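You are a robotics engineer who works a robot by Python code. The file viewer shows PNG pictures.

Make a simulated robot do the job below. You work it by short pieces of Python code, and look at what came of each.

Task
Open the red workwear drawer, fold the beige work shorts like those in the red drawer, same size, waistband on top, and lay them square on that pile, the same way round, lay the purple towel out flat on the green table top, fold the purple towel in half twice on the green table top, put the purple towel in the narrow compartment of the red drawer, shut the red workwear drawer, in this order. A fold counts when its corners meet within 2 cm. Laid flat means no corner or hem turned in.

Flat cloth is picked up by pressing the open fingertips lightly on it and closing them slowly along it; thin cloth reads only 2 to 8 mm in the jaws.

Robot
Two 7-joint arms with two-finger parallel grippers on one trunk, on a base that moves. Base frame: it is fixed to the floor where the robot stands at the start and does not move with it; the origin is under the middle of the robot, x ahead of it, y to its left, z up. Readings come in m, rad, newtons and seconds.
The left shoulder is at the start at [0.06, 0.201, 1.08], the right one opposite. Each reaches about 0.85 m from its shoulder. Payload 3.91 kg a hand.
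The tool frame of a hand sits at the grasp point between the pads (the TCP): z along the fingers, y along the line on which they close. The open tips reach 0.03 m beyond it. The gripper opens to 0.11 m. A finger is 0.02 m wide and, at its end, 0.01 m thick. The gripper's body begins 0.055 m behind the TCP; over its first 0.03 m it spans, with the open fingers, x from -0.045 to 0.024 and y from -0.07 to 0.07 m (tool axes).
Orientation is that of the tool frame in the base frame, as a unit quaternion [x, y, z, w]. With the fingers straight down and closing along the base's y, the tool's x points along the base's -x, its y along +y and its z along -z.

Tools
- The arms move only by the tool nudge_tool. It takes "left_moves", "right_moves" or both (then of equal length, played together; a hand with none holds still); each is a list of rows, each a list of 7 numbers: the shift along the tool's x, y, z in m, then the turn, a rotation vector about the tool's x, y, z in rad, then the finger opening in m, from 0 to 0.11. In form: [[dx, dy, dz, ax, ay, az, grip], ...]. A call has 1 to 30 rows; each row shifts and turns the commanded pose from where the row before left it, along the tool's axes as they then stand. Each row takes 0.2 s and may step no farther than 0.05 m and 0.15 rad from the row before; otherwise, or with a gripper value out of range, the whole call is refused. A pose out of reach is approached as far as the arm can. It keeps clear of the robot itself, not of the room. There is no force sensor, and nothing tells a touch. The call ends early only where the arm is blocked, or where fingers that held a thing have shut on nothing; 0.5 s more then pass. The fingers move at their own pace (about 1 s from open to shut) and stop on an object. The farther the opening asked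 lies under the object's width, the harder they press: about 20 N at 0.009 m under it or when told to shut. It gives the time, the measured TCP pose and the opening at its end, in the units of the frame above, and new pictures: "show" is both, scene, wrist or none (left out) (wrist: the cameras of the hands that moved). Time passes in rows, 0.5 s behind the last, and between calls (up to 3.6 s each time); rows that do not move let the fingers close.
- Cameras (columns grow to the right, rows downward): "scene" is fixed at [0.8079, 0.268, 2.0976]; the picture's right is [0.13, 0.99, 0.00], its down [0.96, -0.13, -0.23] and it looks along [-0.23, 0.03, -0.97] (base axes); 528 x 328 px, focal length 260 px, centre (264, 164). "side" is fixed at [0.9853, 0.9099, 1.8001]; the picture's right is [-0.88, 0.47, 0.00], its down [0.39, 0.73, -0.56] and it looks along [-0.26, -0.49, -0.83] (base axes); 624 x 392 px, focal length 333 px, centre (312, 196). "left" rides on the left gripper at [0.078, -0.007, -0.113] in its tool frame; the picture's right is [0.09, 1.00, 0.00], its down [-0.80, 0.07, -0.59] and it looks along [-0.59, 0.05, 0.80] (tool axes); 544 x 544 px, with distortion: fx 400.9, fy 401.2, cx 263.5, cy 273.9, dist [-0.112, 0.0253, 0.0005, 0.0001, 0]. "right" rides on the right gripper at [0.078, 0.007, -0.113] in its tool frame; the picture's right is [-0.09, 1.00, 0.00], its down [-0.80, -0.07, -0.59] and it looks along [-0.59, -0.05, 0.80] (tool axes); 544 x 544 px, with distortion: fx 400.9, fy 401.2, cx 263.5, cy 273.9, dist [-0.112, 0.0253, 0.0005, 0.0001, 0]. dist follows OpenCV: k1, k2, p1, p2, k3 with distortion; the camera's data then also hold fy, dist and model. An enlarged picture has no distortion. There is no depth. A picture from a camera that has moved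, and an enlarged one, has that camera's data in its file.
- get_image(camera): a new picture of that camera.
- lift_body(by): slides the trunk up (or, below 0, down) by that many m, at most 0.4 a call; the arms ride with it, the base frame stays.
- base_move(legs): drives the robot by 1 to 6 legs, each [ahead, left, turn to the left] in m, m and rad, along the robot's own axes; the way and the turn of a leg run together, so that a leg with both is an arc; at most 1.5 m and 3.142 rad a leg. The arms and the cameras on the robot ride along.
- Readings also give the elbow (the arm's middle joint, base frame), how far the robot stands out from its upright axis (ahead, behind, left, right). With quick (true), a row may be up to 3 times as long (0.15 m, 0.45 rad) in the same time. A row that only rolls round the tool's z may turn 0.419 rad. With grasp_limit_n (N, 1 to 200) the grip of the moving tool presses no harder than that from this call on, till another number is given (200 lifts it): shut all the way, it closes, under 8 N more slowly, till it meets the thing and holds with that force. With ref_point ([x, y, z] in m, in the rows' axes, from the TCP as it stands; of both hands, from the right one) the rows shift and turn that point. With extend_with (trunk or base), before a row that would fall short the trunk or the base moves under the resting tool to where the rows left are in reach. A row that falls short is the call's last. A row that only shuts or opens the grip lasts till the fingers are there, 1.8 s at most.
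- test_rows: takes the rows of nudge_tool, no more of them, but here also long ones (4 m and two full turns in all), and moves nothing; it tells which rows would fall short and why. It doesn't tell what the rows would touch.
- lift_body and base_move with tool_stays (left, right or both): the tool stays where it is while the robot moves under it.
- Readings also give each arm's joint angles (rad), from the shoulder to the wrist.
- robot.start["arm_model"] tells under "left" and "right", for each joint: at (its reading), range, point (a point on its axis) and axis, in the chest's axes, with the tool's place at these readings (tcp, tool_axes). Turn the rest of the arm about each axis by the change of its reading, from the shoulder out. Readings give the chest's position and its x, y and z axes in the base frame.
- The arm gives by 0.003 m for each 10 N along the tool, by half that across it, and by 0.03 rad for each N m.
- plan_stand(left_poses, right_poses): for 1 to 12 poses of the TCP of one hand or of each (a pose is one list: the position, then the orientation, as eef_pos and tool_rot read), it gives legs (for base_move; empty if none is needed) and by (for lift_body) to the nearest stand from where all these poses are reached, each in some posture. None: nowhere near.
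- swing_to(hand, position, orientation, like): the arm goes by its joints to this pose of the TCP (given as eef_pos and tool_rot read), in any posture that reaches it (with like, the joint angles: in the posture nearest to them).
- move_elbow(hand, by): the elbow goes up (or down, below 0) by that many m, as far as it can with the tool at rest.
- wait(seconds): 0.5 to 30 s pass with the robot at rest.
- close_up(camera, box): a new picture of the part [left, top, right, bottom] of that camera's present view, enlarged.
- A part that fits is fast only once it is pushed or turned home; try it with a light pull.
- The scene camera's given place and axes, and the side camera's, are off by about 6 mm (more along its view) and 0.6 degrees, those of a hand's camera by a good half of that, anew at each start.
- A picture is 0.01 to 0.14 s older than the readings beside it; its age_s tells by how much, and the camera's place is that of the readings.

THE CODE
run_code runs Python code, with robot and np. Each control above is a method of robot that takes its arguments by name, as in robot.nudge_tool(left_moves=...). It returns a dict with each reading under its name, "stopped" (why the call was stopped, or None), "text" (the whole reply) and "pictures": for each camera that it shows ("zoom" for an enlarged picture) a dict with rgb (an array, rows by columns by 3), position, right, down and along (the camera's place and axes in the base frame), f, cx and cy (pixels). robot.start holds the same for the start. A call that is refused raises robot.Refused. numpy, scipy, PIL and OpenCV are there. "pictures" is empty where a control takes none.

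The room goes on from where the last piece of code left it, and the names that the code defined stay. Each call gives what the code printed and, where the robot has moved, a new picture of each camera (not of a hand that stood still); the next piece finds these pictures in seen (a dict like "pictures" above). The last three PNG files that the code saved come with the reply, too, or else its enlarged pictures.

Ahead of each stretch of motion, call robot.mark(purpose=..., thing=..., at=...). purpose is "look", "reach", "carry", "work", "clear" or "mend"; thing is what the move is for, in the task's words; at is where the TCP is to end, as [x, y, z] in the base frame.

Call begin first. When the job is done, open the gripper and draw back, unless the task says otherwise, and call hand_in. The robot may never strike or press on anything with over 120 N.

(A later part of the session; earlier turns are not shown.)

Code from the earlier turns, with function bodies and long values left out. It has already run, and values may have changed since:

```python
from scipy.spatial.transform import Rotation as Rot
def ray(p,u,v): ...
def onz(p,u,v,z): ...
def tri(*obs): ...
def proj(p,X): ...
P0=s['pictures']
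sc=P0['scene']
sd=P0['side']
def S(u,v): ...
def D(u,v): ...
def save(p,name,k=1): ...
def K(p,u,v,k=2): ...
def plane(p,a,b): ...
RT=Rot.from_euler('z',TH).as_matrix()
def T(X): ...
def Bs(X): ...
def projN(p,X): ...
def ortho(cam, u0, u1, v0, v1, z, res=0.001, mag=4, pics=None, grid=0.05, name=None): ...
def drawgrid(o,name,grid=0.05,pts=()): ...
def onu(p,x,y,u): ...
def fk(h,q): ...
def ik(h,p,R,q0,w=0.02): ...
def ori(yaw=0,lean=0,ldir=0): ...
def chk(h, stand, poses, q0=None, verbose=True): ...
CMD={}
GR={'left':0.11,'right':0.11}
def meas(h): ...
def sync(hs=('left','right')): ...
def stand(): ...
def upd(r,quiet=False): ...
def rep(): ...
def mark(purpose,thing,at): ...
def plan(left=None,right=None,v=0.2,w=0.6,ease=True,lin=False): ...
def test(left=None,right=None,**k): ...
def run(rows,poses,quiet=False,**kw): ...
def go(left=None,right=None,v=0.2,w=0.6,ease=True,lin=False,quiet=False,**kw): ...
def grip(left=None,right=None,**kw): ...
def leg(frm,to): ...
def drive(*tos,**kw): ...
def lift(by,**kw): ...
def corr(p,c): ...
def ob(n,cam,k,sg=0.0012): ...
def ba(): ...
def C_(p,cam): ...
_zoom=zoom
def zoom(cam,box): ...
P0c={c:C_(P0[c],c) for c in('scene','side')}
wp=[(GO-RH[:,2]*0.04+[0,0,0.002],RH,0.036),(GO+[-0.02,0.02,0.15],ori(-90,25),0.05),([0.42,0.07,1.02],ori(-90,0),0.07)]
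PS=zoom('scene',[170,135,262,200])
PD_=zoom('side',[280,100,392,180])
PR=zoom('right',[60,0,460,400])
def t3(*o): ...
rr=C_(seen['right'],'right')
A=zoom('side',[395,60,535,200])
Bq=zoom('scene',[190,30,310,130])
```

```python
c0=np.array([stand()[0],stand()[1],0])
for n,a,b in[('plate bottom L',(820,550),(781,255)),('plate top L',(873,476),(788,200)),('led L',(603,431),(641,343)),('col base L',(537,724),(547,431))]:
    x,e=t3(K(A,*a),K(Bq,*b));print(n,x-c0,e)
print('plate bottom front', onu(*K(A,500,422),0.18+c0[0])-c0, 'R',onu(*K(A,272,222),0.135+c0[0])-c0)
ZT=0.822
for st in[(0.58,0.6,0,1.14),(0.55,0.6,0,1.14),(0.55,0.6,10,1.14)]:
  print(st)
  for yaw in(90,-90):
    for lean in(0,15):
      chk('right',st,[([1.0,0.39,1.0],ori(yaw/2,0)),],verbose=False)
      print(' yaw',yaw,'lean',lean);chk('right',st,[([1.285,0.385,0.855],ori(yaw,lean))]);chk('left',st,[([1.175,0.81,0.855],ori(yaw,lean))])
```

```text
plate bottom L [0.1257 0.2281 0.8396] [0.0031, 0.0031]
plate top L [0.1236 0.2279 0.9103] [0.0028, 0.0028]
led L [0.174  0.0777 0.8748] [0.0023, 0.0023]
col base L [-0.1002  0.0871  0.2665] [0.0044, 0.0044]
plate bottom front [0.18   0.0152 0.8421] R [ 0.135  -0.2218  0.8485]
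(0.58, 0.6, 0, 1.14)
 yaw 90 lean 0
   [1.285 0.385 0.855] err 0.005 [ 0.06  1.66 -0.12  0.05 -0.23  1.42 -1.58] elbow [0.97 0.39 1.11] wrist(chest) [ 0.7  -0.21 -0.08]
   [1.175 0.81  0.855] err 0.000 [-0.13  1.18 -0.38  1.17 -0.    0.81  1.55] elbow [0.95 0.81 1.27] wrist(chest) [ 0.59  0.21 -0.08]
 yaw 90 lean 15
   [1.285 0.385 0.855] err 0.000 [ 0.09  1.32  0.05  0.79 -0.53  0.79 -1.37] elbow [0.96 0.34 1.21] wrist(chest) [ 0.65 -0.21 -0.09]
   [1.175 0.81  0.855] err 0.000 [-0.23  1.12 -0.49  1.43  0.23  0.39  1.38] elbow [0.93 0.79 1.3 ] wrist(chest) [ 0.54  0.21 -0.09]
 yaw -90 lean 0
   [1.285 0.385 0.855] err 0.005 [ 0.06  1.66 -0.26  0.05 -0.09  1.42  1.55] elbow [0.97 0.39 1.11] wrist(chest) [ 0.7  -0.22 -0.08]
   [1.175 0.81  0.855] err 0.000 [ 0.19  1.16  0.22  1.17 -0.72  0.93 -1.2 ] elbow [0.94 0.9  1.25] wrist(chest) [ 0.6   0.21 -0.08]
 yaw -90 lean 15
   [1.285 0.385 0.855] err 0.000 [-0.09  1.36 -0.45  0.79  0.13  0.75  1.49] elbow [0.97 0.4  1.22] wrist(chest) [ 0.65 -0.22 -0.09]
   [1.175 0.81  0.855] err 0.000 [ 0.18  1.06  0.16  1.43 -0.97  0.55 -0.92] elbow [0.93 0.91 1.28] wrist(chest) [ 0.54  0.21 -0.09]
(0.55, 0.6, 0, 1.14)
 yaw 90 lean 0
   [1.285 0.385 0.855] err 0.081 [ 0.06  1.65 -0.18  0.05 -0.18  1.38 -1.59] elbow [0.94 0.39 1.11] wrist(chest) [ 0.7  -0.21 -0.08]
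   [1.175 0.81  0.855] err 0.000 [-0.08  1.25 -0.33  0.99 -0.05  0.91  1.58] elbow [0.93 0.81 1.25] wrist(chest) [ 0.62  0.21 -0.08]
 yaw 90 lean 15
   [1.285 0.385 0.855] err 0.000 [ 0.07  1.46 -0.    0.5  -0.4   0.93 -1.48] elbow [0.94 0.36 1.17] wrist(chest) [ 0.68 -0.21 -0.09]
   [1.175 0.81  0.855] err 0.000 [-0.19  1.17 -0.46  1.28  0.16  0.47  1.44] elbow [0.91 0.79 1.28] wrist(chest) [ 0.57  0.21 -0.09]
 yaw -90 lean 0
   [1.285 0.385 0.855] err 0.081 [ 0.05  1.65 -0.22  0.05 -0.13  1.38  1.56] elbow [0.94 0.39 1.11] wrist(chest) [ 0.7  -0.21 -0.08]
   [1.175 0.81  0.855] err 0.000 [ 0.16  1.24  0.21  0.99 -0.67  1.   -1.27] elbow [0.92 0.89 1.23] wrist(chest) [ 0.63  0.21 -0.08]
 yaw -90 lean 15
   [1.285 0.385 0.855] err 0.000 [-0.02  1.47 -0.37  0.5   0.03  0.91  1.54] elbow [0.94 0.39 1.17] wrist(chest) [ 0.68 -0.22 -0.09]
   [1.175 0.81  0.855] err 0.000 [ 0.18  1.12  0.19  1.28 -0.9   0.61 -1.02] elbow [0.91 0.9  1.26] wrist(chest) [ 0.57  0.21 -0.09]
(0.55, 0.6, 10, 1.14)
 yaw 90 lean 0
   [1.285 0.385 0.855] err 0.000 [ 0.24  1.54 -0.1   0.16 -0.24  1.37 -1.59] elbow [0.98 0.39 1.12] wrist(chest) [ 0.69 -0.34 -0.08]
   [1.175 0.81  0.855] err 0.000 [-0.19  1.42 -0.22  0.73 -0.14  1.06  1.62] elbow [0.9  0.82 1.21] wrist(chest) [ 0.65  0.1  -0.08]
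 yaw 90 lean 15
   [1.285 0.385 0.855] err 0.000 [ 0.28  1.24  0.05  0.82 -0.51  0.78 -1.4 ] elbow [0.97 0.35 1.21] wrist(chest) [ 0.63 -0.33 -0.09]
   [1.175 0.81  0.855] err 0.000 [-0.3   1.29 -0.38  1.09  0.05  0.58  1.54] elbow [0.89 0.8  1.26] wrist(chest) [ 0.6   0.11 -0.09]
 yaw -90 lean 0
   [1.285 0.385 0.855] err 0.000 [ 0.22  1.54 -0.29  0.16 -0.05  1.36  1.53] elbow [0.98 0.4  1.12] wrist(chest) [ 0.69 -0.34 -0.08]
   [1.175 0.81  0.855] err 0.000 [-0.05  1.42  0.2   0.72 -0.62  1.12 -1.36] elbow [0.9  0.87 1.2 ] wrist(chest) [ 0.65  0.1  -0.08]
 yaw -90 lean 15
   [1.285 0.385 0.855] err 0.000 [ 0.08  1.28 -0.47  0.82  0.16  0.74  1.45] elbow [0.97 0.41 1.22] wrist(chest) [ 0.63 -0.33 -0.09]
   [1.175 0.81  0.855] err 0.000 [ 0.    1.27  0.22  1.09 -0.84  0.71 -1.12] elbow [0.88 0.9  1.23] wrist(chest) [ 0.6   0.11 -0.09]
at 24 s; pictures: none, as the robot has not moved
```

```python
qR=np.array([0.3,0.3,0.0,2.2,0,0.7,0]);qL=np.array([0.3,0.3,0,2.0,0,0.7,0])
for (yr0,yr1,yl0,yl1) in[(-45,-135,45,135),(135,45,-135,-45)]:
    print('right');q=qR.copy();q[6]=-np.radians(yr0)
    q=chk('right',(0.38,0.6,0,1.14),[([0.685,0.378,0.95],ori(yr0)),([0.685,0.378,0.852],ori(yr0)),([0.864,0.396,1.1],ori((yr0+yr1)/2))],q)
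    q=chk('right',(0.62,0.6,0,1.14),[([1.104,0.396,1.1],ori((yr0+yr1)/2)),([1.263,0.393,0.865],ori(yr1))],q)
    print('left');q=qL.copy();q[6]=np.radians(yl0)
    q=chk('left',(0.38,0.6,0,1.14),[([0.81,0.825,0.95],ori(yl0)),([0.81,0.825,0.852],ori(yl0)),([0.864,0.805,0.96],ori((yl0+yl1)/2))],q)
    q=chk('left',(0.62,0.6,0,1.14),[([1.104,0.805,0.96],ori((yl0+yl1)/2)),([1.15,0.805,0.865],ori(yl1))],q)
```

```text
right
   [0.685 0.378 0.95 ] err 0.000 [-0.25  0.43 -0.35  2.36 -0.55  0.41  1.23] elbow [0.57 0.33 1.44] wrist(chest) [ 0.31 -0.22  0.02]
   [0.685 0.378 0.852] err 0.000 [-0.24  0.86 -0.47  2.32 -0.53 -0.    1.24] elbow [0.69 0.38 1.37] wrist(chest) [ 0.31 -0.22 -0.08]
   [0.864 0.396 1.1  ] err 0.000 [-0.44  0.51 -0.44  1.59 -0.16  1.12  1.69] elbow [0.59 0.36 1.44] wrist(chest) [ 0.48 -0.2   0.17]
   [1.104 0.396 1.1  ] err 0.000 [-0.44  0.51 -0.44  1.59 -0.16  1.12  1.69] elbow [0.83 0.36 1.44] wrist(chest) [ 0.48 -0.2   0.17]
   [1.263 0.393 0.865] err 0.000 [-0.13  1.3  -0.45  0.88  0.1   1.    2.3 ] elbow [1.   0.41 1.24] wrist(chest) [ 0.64 -0.21 -0.07]
left
   [0.81  0.825 0.95 ] err 0.000 [-0.12  0.62 -0.21  1.92 -0.39  0.63  1.05] elbow [0.63 0.87 1.41] wrist(chest) [0.43 0.22 0.02]
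   [0.81  0.825 0.852] err 0.000 [-0.06  0.89 -0.25  1.89 -0.42  0.38  1.08] elbow [0.7  0.86 1.35] wrist(chest) [ 0.43  0.22 -0.08]
   [0.864 0.805 0.96 ] err 0.000 [-0.28  0.74 -0.37  1.71 -0.16  0.73  1.68] elbow [0.66 0.83 1.4 ] wrist(chest) [0.48 0.2  0.03]
   [1.104 0.805 0.96 ] err 0.000 [-0.28  0.74 -0.37  1.71 -0.16  0.73  1.68] elbow [0.9  0.83 1.4 ] wrist(chest) [0.48 0.2  0.03]
   [1.15  0.805 0.865] err 0.000 [-0.26  1.07 -0.49  1.5   0.13  0.64  2.26] elbow [0.96 0.79 1.32] wrist(chest) [ 0.53  0.2  -0.07]
right
   [0.685 0.378 0.95 ] err 0.000 [-0.25  0.43 -0.35  2.36 -0.55  0.41 -1.91] elbow [0.57 0.33 1.44] wrist(chest) [ 0.3  -0.22  0.02]
   [0.685 0.378 0.852] err 0.000 [-0.24  0.86 -0.47  2.32 -0.53 -0.   -1.9 ] elbow [0.69 0.38 1.37] wrist(chest) [ 0.3  -0.22 -0.08]
   [0.864 0.396 1.1  ] err 0.000 [-0.44  0.51 -0.44  1.59 -0.16  1.12 -1.45] elbow [0.59 0.36 1.44] wrist(chest) [ 0.48 -0.2   0.17]
   [1.104 0.396 1.1  ] err 0.000 [-0.44  0.51 -0.44  1.59 -0.16  1.12 -1.45] elbow [0.83 0.36 1.44] wrist(chest) [ 0.48 -0.2   0.17]
   [1.263 0.393 0.865] err 0.000 [-0.13  1.3  -0.45  0.88  0.1   1.   -0.84] elbow [1.   0.41 1.24] wrist(chest) [ 0.64 -0.21 -0.07]
left
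   [0.81  0.825 0.95 ] err 0.000 [-0.12  0.62 -0.21  1.92 -0.39  0.63 -2.09] elbow [0.63 0.87 1.41] wrist(chest) [0.43 0.22 0.02]
   [0.81  0.825 0.852] err 0.000 [-0.06  0.89 -0.25  1.89 -0.42  0.38 -2.06] elbow [0.7  0.86 1.35] wrist(chest) [ 0.43  0.22 -0.08]
   [0.864 0.805 0.96 ] err 0.000 [-0.28  0.74 -0.37  1.71 -0.16  0.73 -1.46] elbow [0.66 0.83 1.4 ] wrist(chest) [0.48 0.2  0.03]
   [1.104 0.805 0.96 ] err 0.000 [-0.28  0.74 -0.37  1.71 -0.16  0.73 -1.46] elbow [0.9  0.83 1.4 ] wrist(chest) [0.48 0.2  0.03]
   [1.15  0.805 0.865] err 0.000 [-0.26  1.07 -0.49  1.5   0.13  0.64 -0.88] elbow [0.96 0.79 1.32] wrist(chest) [ 0.53  0.2  -0.07]
at 24 s; pictures: none, as the robot has not moved
```

```python
HC=np.array([0.667,0.361]);WC=np.array([0.791,0.843])
dR=np.array([1,1])/np.sqrt(2);dL=np.array([1,-1])/np.sqrt(2)
pR=HC+dR*0.022;pL=WC+dL*0.022
mark('reach','beige work shorts',[*pR,0.95])
lift(0.06)
drive((0.36,0.6,0))
def swing(h,p,R,like=None):
    kw={} if like is None else dict(like=[float(x) for x in like])
    r=robot.swing_to(hand=h,position=[float(x) for x in Bs(p)],orientation=[float(x) for x in Rot.from_matrix(RT@R).as_quat()],**kw)
    upd(r,True);CMD[h]=(np.array(p,float),R);rep();return r
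test(right=[([*pR,0.95],ori(-45))])
```

```text
t 25.4 stand [0.001 0.279 0.193 1.14 ]
  left [0.4288 0.524  1.2045] err mm [0. 0. 0.] rot err 0.000 grip 0.1101 q [-0.13  0.2   0.01  1.57 -0.35  1.43  0.2 ] elb [0.12 0.59 1.45]
  right [0.418  0.0686 1.0802] err mm [0. 0. 0.] rot err 0.000 grip 0.0687 q [ 2.08 -0.74  1.78  1.87  0.44  1.04  1.16] elb [0.17 0.18 1.44]
t 28.6 stand [ 0.359  0.602 -0.094  1.14 ]
  left [0.7901 0.8438 1.2051] err mm [0. 0. 0.] rot err 0.000 grip 0.1101 q [-0.13  0.2   0.01  1.57 -0.35  1.43  0.2 ] elb [0.49 0.91 1.45]
  right [0.7777 0.388  1.0811] err mm [0. 0. 0.] rot err 0.000 grip 0.0687 q [ 2.08 -0.74  1.78  1.87  0.44  1.04  1.16] elb [0.53 0.5  1.44]
9 rows: every row is in reach
at 29 s; pictures: scene, right, left, side
```

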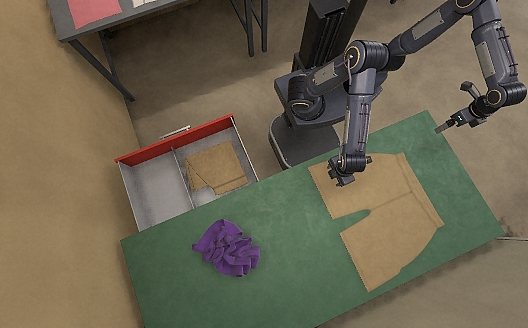

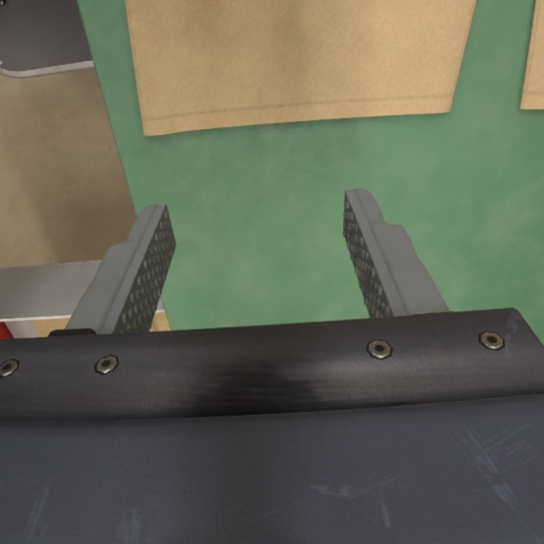

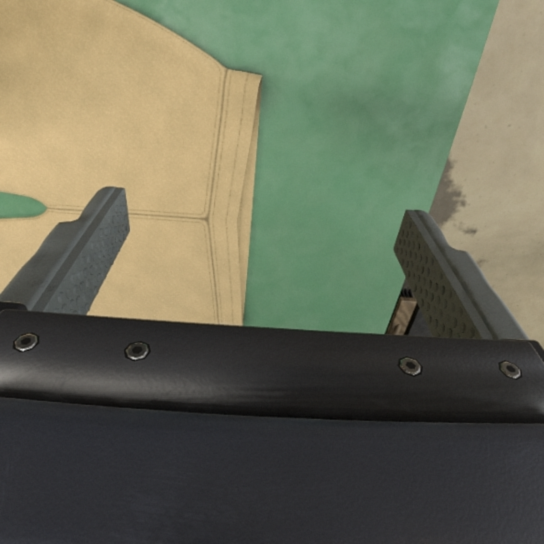

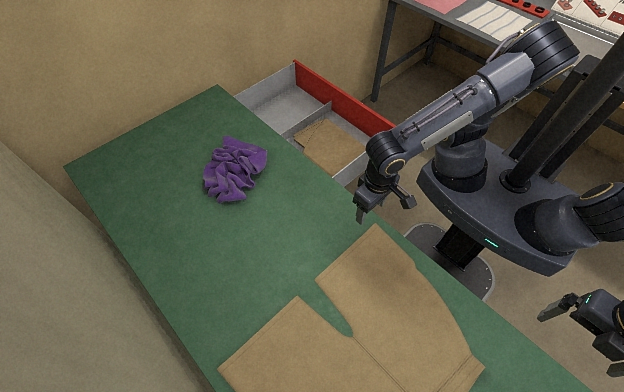

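```python
RA=_zoom('right',[100,90,190,180]);LA=_zoom('left',[205,30,295,120]);save(RA,'a.png',2);save(LA,'b.png',2)
RAf=seen['right'];LAf=seen['left']
mark('reach','beige work shorts',[*pR,0.93])
swing('right',[*pR,0.96],ori(-45),like=[0.2,0.45,0.1,2.28,-0.3,0.45,0.8])
go(left=[([*pL,0.90],ori(45),0.06)],right=[([*pR,0.90],ori(-45),0.06)])
```

```text
t 33.8 stand [ 0.359  0.601 -0.094  1.14 ]
  left [0.7897 0.843  1.2054] err mm [-0.4 -0.8  0.3] rot err 0.002 grip 0.1101 q [-0.13  0.2   0.01  1.57 -0.35  1.43  0.2 ] elb [0.48 0.91 1.45]
  right [0.683  0.3761 0.9601] err mm [ 0.4 -0.5  0.1] rot err 0.005 grip 0.0687 q [-0.18  0.4  -0.26  2.3  -0.54  0.5   1.21] elb [0.55 0.31 1.44]
t 37.0 stand [ 0.359  0.601 -0.094  1.14 ]
  left [0.8056 0.8266 0.9005] err mm [-1.  -0.8  0.5] rot err 0.005 grip 0.0612 q [-0.1   0.76 -0.25  1.87 -0.37  0.52  1.03] elb [0.65 0.86 1.38]
  right [0.6825 0.3763 0.9   ] err mm [-0.  -0.3 -0. ] rot err 0.004 grip 0.0618 q [-0.19  0.64 -0.36  2.3  -0.62  0.24  1.29] elb [0.61 0.34 1.41]
at 37 s; pictures: scene, right, left, side, a.png, b.png
```

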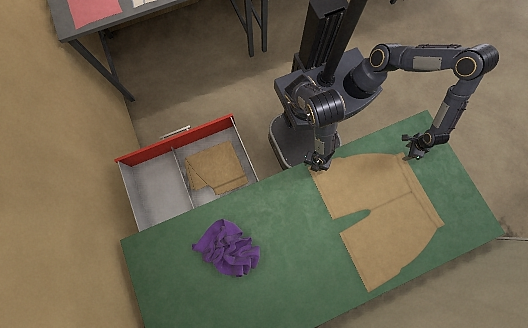

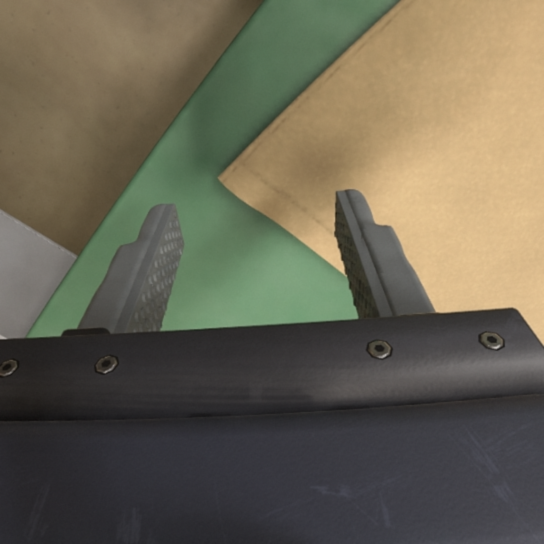

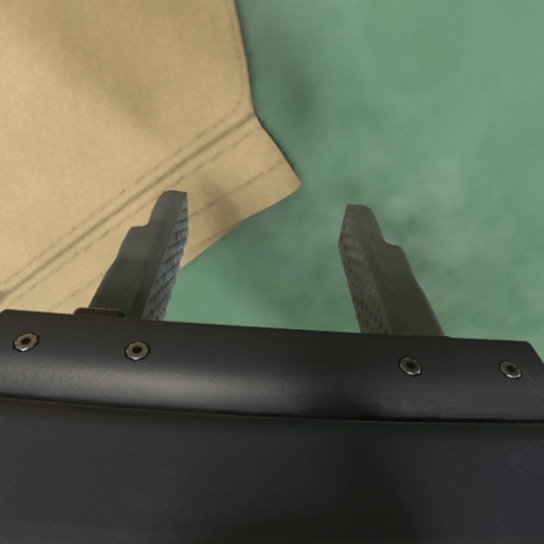

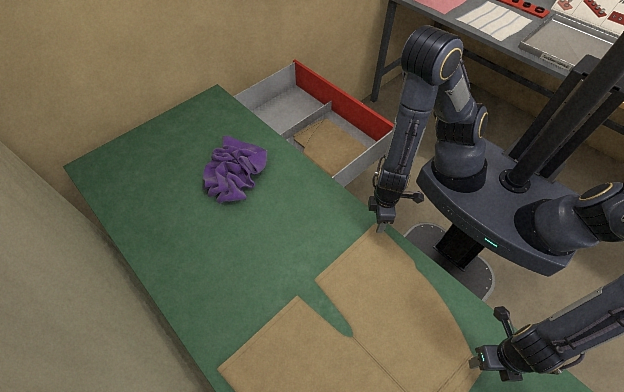

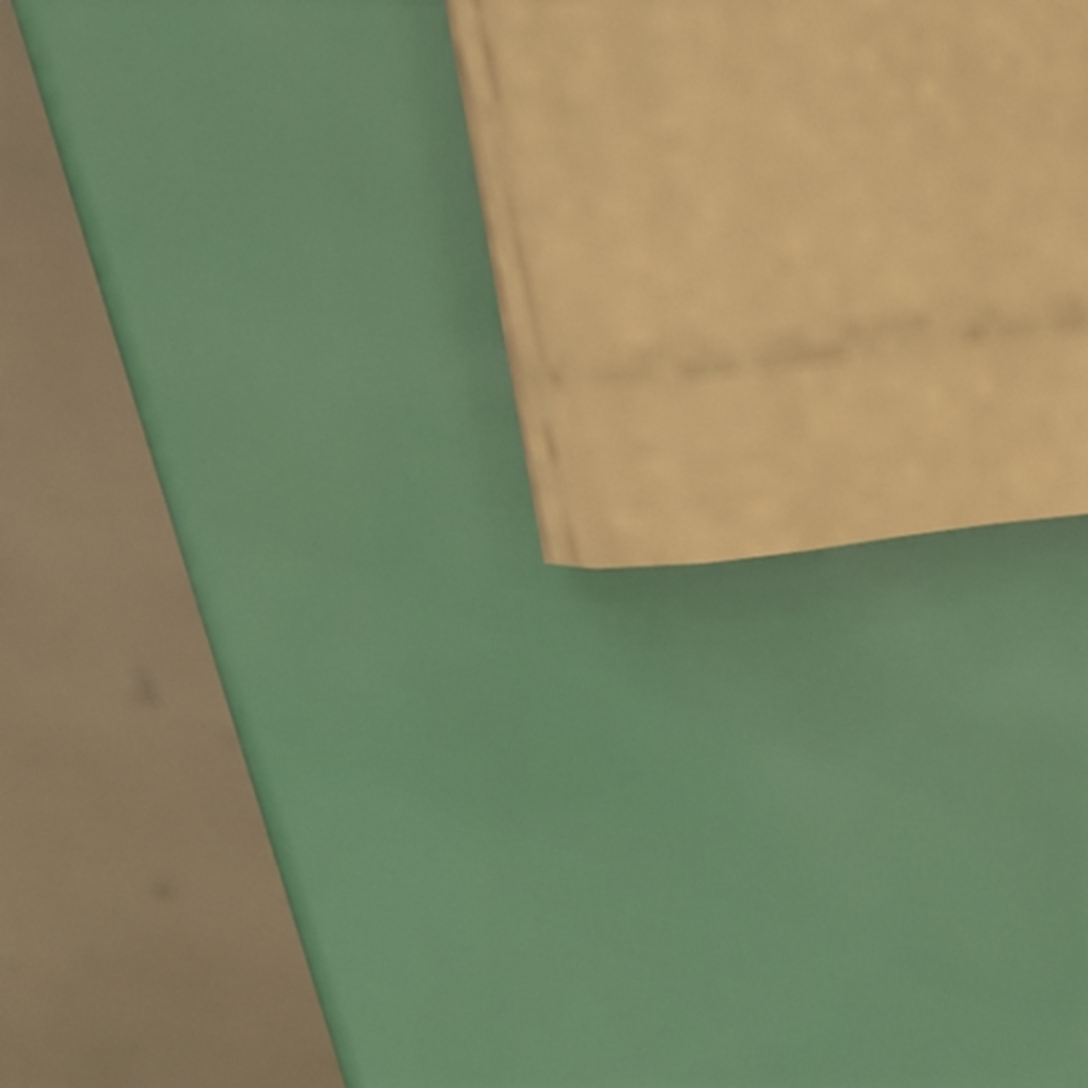

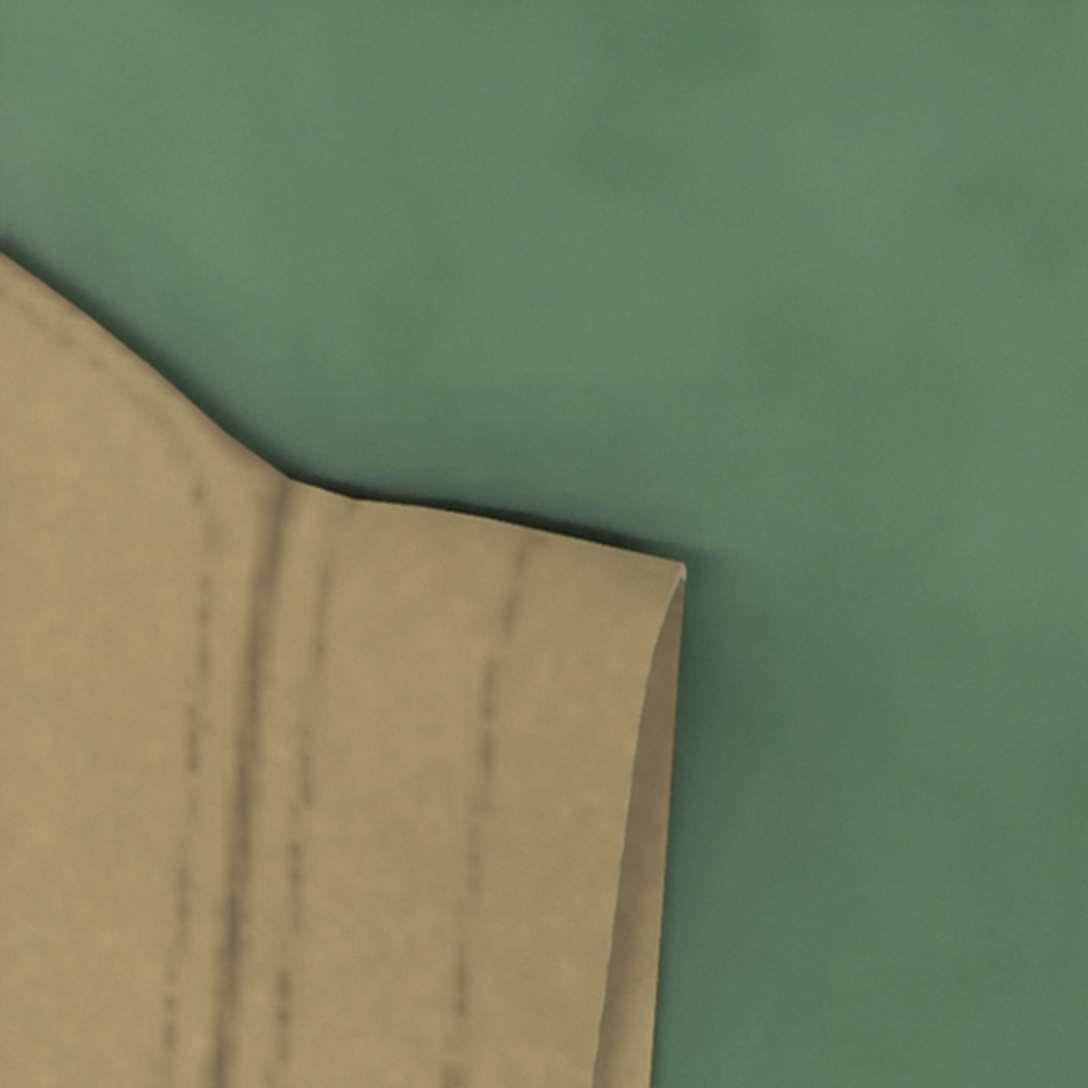

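```python
ob('SC','right',K(RA,545,563));ob('SC','right',(seen['right'],218,178.5),0.002)
ob('wn','left',K(LA,685,567));ob('wn','left',(seen['left'],300.5,184),0.002)
ob('cr','left',(LAf,47,209),0.003);ob('hni','right',(RAf,450,112),0.003);ob('hfi','right',(RAf,520,109),0.003)
X=ba()
P0['scene']=C_(sc,'scene');P0['side']=C_(sd,'side')
```

```text
scene [ 1.7 -1.6 -3.9  3.7  4.1  7. ]
side [ 0.5  1.7 -0.5 -2.5  1.1  1.5]
left [-1.4  1.1 -1.6 -4.2 -3.3  1.7]
right [ 1.9  0.1 -0.5 -3.4  5.7 -3.2]
LPB [ 0.6271 -0.1418  0.7409] [1.2 0.7 1.6]
LPF [ 0.5932 -0.1416  0.7401] [1.2 0.7 1.7]
LTB [ 0.5921 -0.1177  0.7406] [1.1 0.8 1.8]
LTF [ 0.581  -0.1174  0.741 ] [1.  0.8 1.6]
RBF [ 0.5797 -0.297   0.7292] [1.1 1.  1.6]
RPB [ 0.6273 -0.2731  0.7389] [1.4 1.  2.2]
RPF [ 0.5924 -0.2726  0.7398] [1.2 0.9 1.5]
RTB [ 0.5904 -0.2965  0.7412] [1.1 0.9 1.5]
RTF [ 0.5798 -0.2962  0.7409] [1.1 1.  1.6]
SC [0.6688 0.3629 0.8268] [0.5 0.5 1.2]
cr [0.9884 0.5481 0.8261] [1.9 2.3 2.2]
hfi [1.0182 0.3608 0.8261] [1.9 1.4 2.2]
hfo [1.3004 0.3585 0.8269] [2.8 2.8 2.2]
hni [0.9504 0.3615 0.8268] [1.5 1.3 2.1]
tnr [ 0.6304 -0.6027  0.8244] [ 3.5  9.1 13.1]
wn [0.7953 0.8407 0.8283] [0.8 0.9 2.2]
rms 0.4553327417707235 max 1.7262495507570146
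at 37 s; pictures: none, as the robot has not moved
```

```python
HC=np.array([0.669,0.363]);WC=np.array([0.794,0.841])
pR=HC+dR*0.023;pL=WC+dL*0.023
mark('reach','beige work shorts',[*pR,0.851])
go(left=[([*pL,0.851],)],right=[([*pR,0.851],)],v=0.06)
```

```text
t 38.8 stand [ 0.359  0.601 -0.094  1.14 ]
  left [0.8091 0.8245 0.8532] err mm [-1.1 -0.3  2.2] rot err 0.009 grip 0.0612 q [-0.07  0.9  -0.26  1.83 -0.37  0.41  1.04] elb [0.68 0.85 1.34]
  right [0.6849 0.3793 0.8524] err mm [-0.3 -0.   1.4] rot err 0.004 grip 0.0615 q [-0.21  0.84 -0.42  2.26 -0.62  0.06  1.33] elb [0.66 0.37 1.37]
at 39 s; pictures: scene, right, left, side
```

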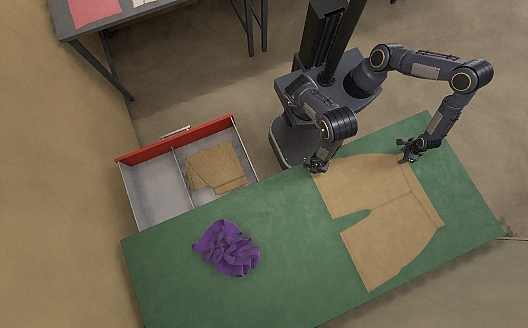

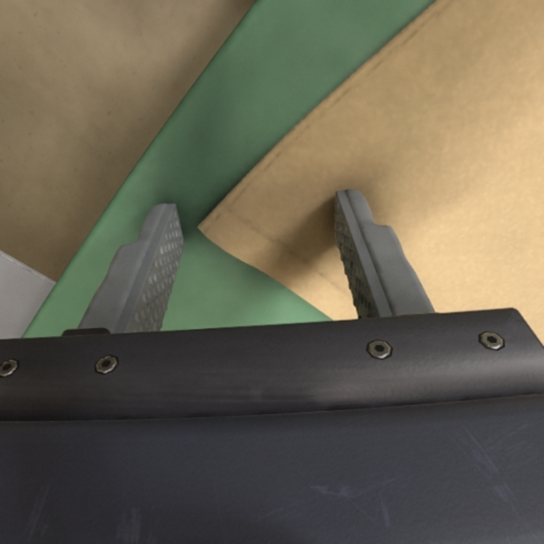

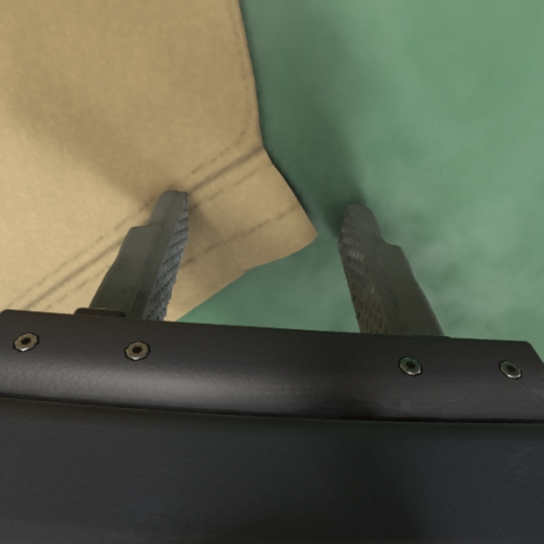

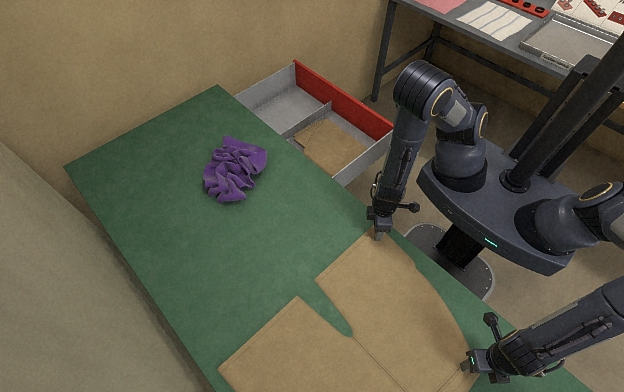

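```python
def pinch(shift,g1=0.0,dz=0.0,step=0.005,**kw):
    # shift: {hand: total TCP shift in table frame} made while the fingers close
    n=int(np.ceil((max(GR[h] for h in shift)-0.014)/step));rows={};poses={}
    for h,sv in shift.items():
        sv=np.r_[sv,0][:3].astype(float);g0=GR[h];gs=list(np.linspace(g0,0.014,n+1)[1:])+[g1,g1,g1]
        fr=[0]+[min(1,(g0-g)/(g0-0.006)) for g in gs[:-1]]
        p0,R0=CMD[h];pp=p0;rr=[];ps=[]
        for i,(g,f) in enumerate(zip(gs,fr)):
            p=p0+sv*f+np.array([0,0,dz])*min(1,(i+1)/2);rr.append([*map(float,R0.T@(p-pp)),0,0,0,float(g)]);pp=p;ps.append((p,R0,g))
        rows[h]=rr;poses[h]=ps
    return run(rows,poses,**kw)
mark('work','beige work shorts',[*(pR+dR*0.026),0.851])
pinch({'left':dL*0.026,'right':dR*0.026},dz=-0.0005)
A=zoom('right',[170,110,370,310]);Bq=zoom('left',[170,110,370,310]);save(np.hstack([A['rgb'],Bq['rgb']]),'a.png',1.4)
```

```text
t 42.3 stand [ 0.359  0.601 -0.094  1.14 ]
  left [0.8275 0.8067 0.8534] err mm [-1.2  0.3  2.9] rot err 0.005 grip 0.0063 q [-0.1   0.93 -0.24  1.76 -0.35  0.46  1.05] elb [0.69 0.84 1.34]
  right [0.7028 0.3969 0.8524] err mm [-0.8 -0.7  1.9] rot err 0.004 grip 0.0054 q [-0.23  0.86 -0.37  2.2  -0.59  0.13  1.34] elb [0.67 0.38 1.37]
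at 42 s; pictures: scene, right, left, side, a.png
```

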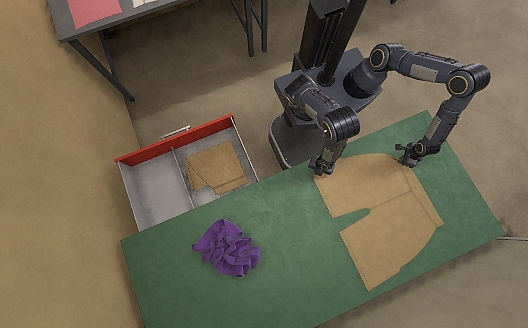

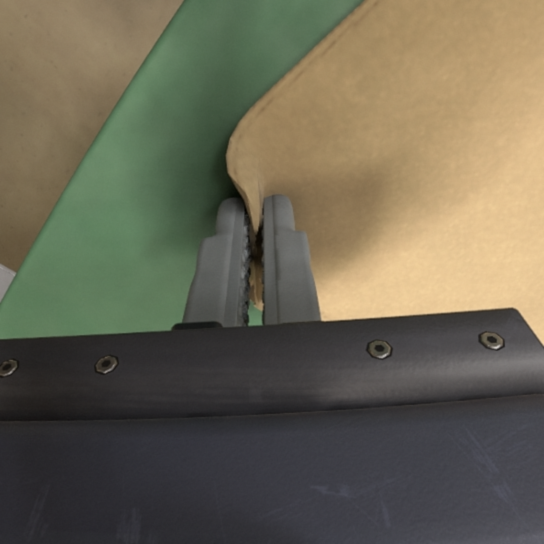

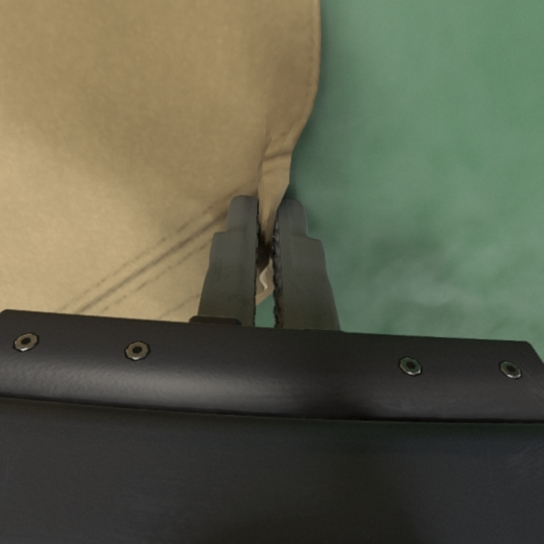

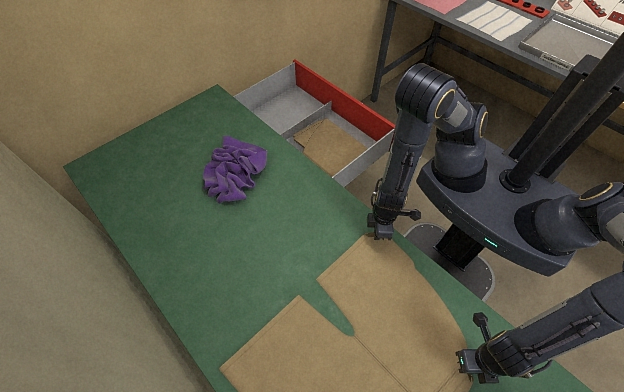

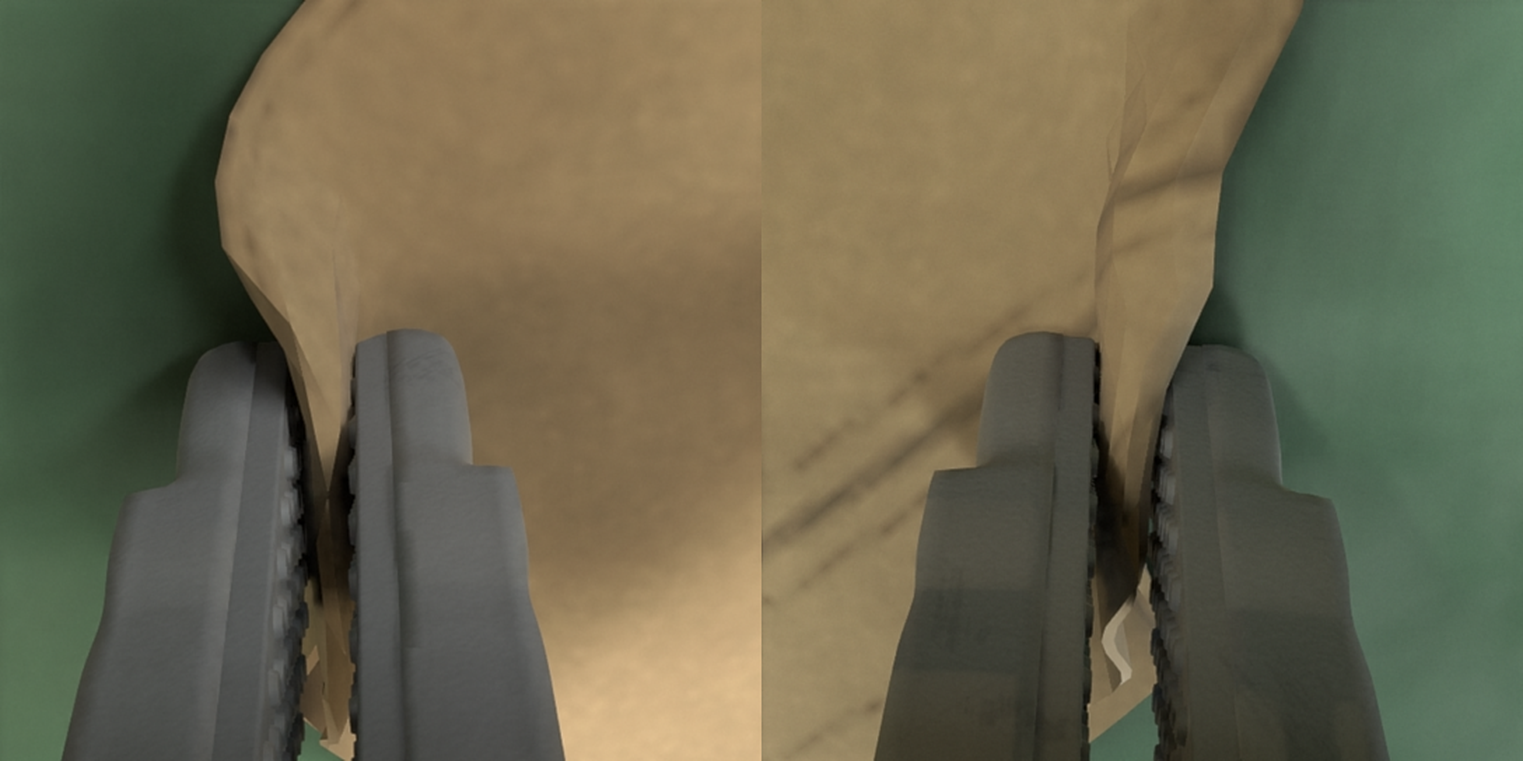

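```python
O=ortho('scene',0.6,1.36,0.28,0.92,0.826,res=0.0007,mag=4,name='a.png',grid=0.05)
```

```text
at 42 s; pictures: a.png
```

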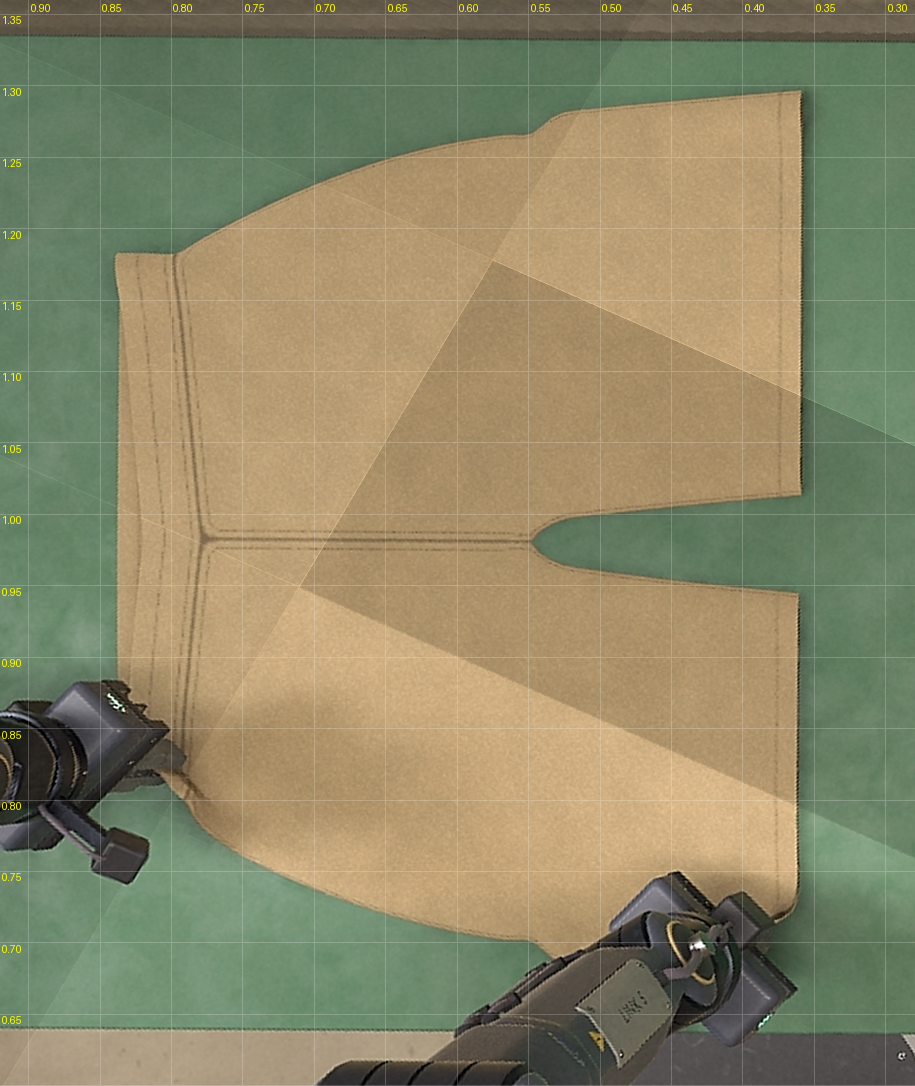

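```python
UC=0.982
def arc(r,a,v,z0=0.852): a=np.radians(a);return [UC-r*np.cos(a),v,z0+r*np.sin(a)]
wr=[(arc(0.277,8,0.397),ori(-49)),(arc(0.273,25,0.399),ori(-60)),(arc(0.272,45,0.401),ori(-74)),(arc(0.272,64,0.403),ori(-88))]
wl=[(arc(0.153,8,0.806),ori(49)),(arc(0.151,20,0.805),ori(60)),(arc(0.151,31,0.804),ori(74)),(arc(0.153,40,0.803),ori(88))]
print([round(np.linalg.norm(np.array(a[0])-b[0]),3) for a,b in zip(wr,wl)],wr[-1][0],wl[-1][0])
mark('work','beige work shorts',wr[-1][0])
go(left=wl,right=wr,v=0.13)
A=zoom('side',[230,170,500,392]);save(A,'a.png',2)
```

```text
[np.float64(0.427), np.float64(0.424), np.float64(0.424), np.float64(0.426)] [np.float64(0.8627630480733709), 0.403, np.float64(1.0964719805933734)] [np.float64(0.8647952002027963), 0.803, np.float64(0.9503465042820405)]
t 45.6 stand [ 0.359  0.601 -0.094  1.14 ]
  left [0.8635 0.8023 0.951 ] err mm [-1.3 -0.7  0.7] rot err 0.006 grip 0.0063 q [-0.28  0.79 -0.39  1.65 -0.12  0.74  1.62] elb [0.65 0.82 1.39]
  right [0.8625 0.4034 1.0964] err mm [-0.3  0.4 -0.1] rot err 0.005 grip 0.0039 q [-0.34  0.54 -0.3   1.52 -0.22  1.14  1.71] elb [0.58 0.35 1.43]
at 46 s; pictures: scene, right, left, side, a.png
```

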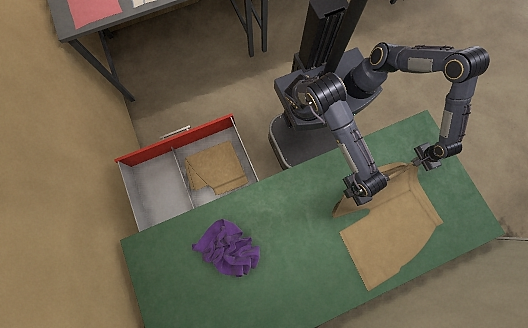

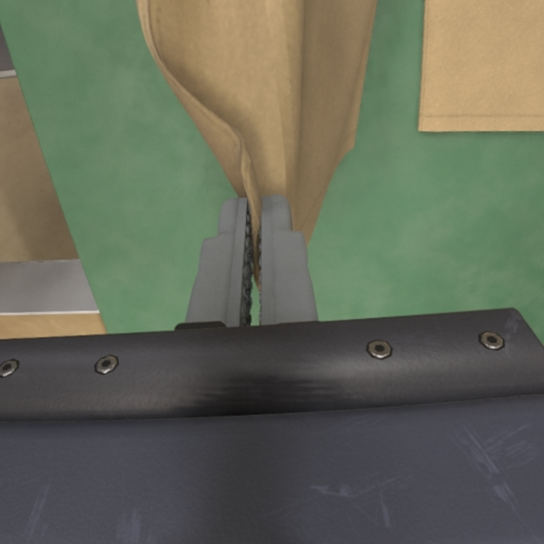

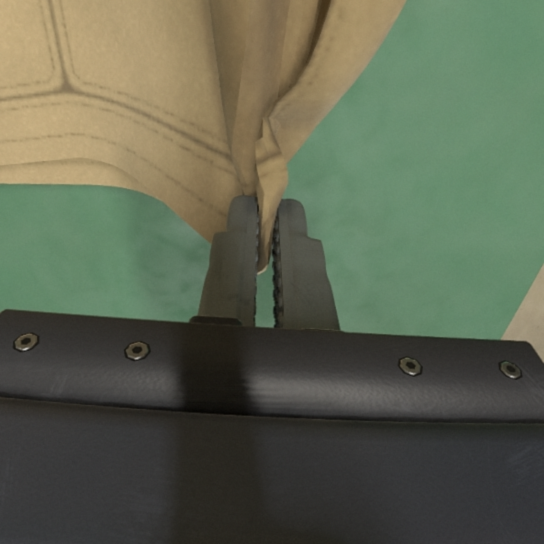

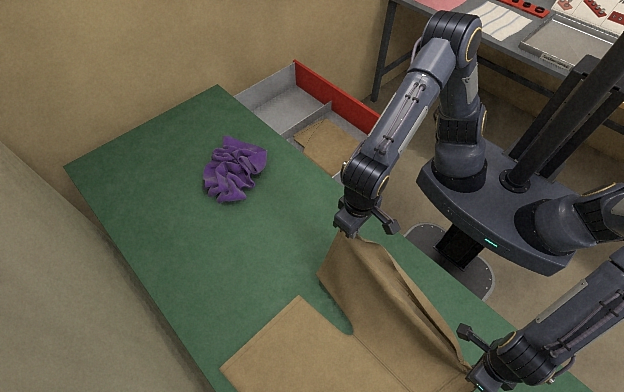

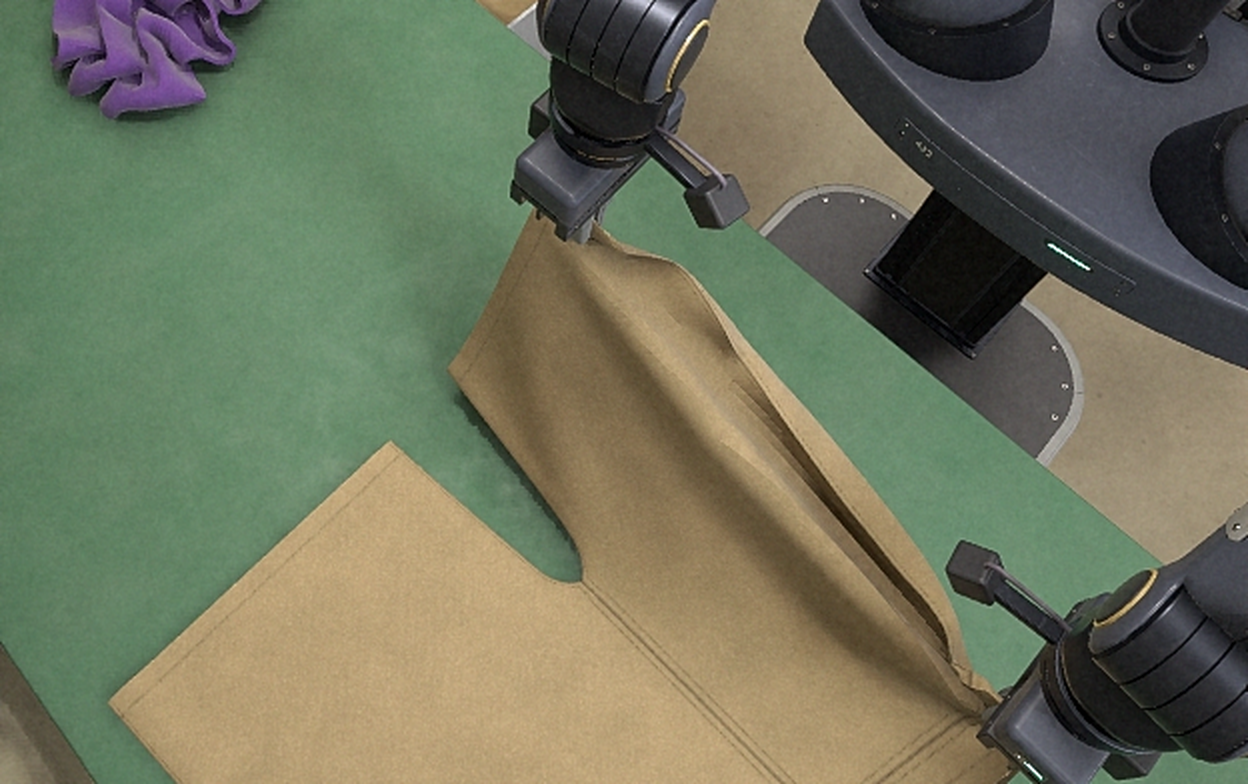

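```python
mark('work','beige work shorts',[1.104,0.403,1.096])
drive((0.60,0.601,0))
A=zoom('side',[180,170,450,392]);save(A,'a.png',2)
A=zoom('scene',[310,140,480,300]);save(A,'b.png',2.5)
```

```text
t 48.2 stand [ 0.598  0.6   -0.036  1.14 ]
  left [1.1034 0.8025 0.9508] err mm [0. 0. 0.] rot err 0.000 grip 0.0063 q [-0.28  0.79 -0.39  1.64 -0.12  0.74  1.62] elb [0.89 0.82 1.39]
  right [1.1032 0.4031 1.096 ] err mm [0. 0. 0.] rot err 0.000 grip 0.0039 q [-0.34  0.54 -0.3   1.52 -0.22  1.14  1.71] elb [0.82 0.35 1.43]
at 49 s; pictures: scene, right, left, side, a.png, b.png
```

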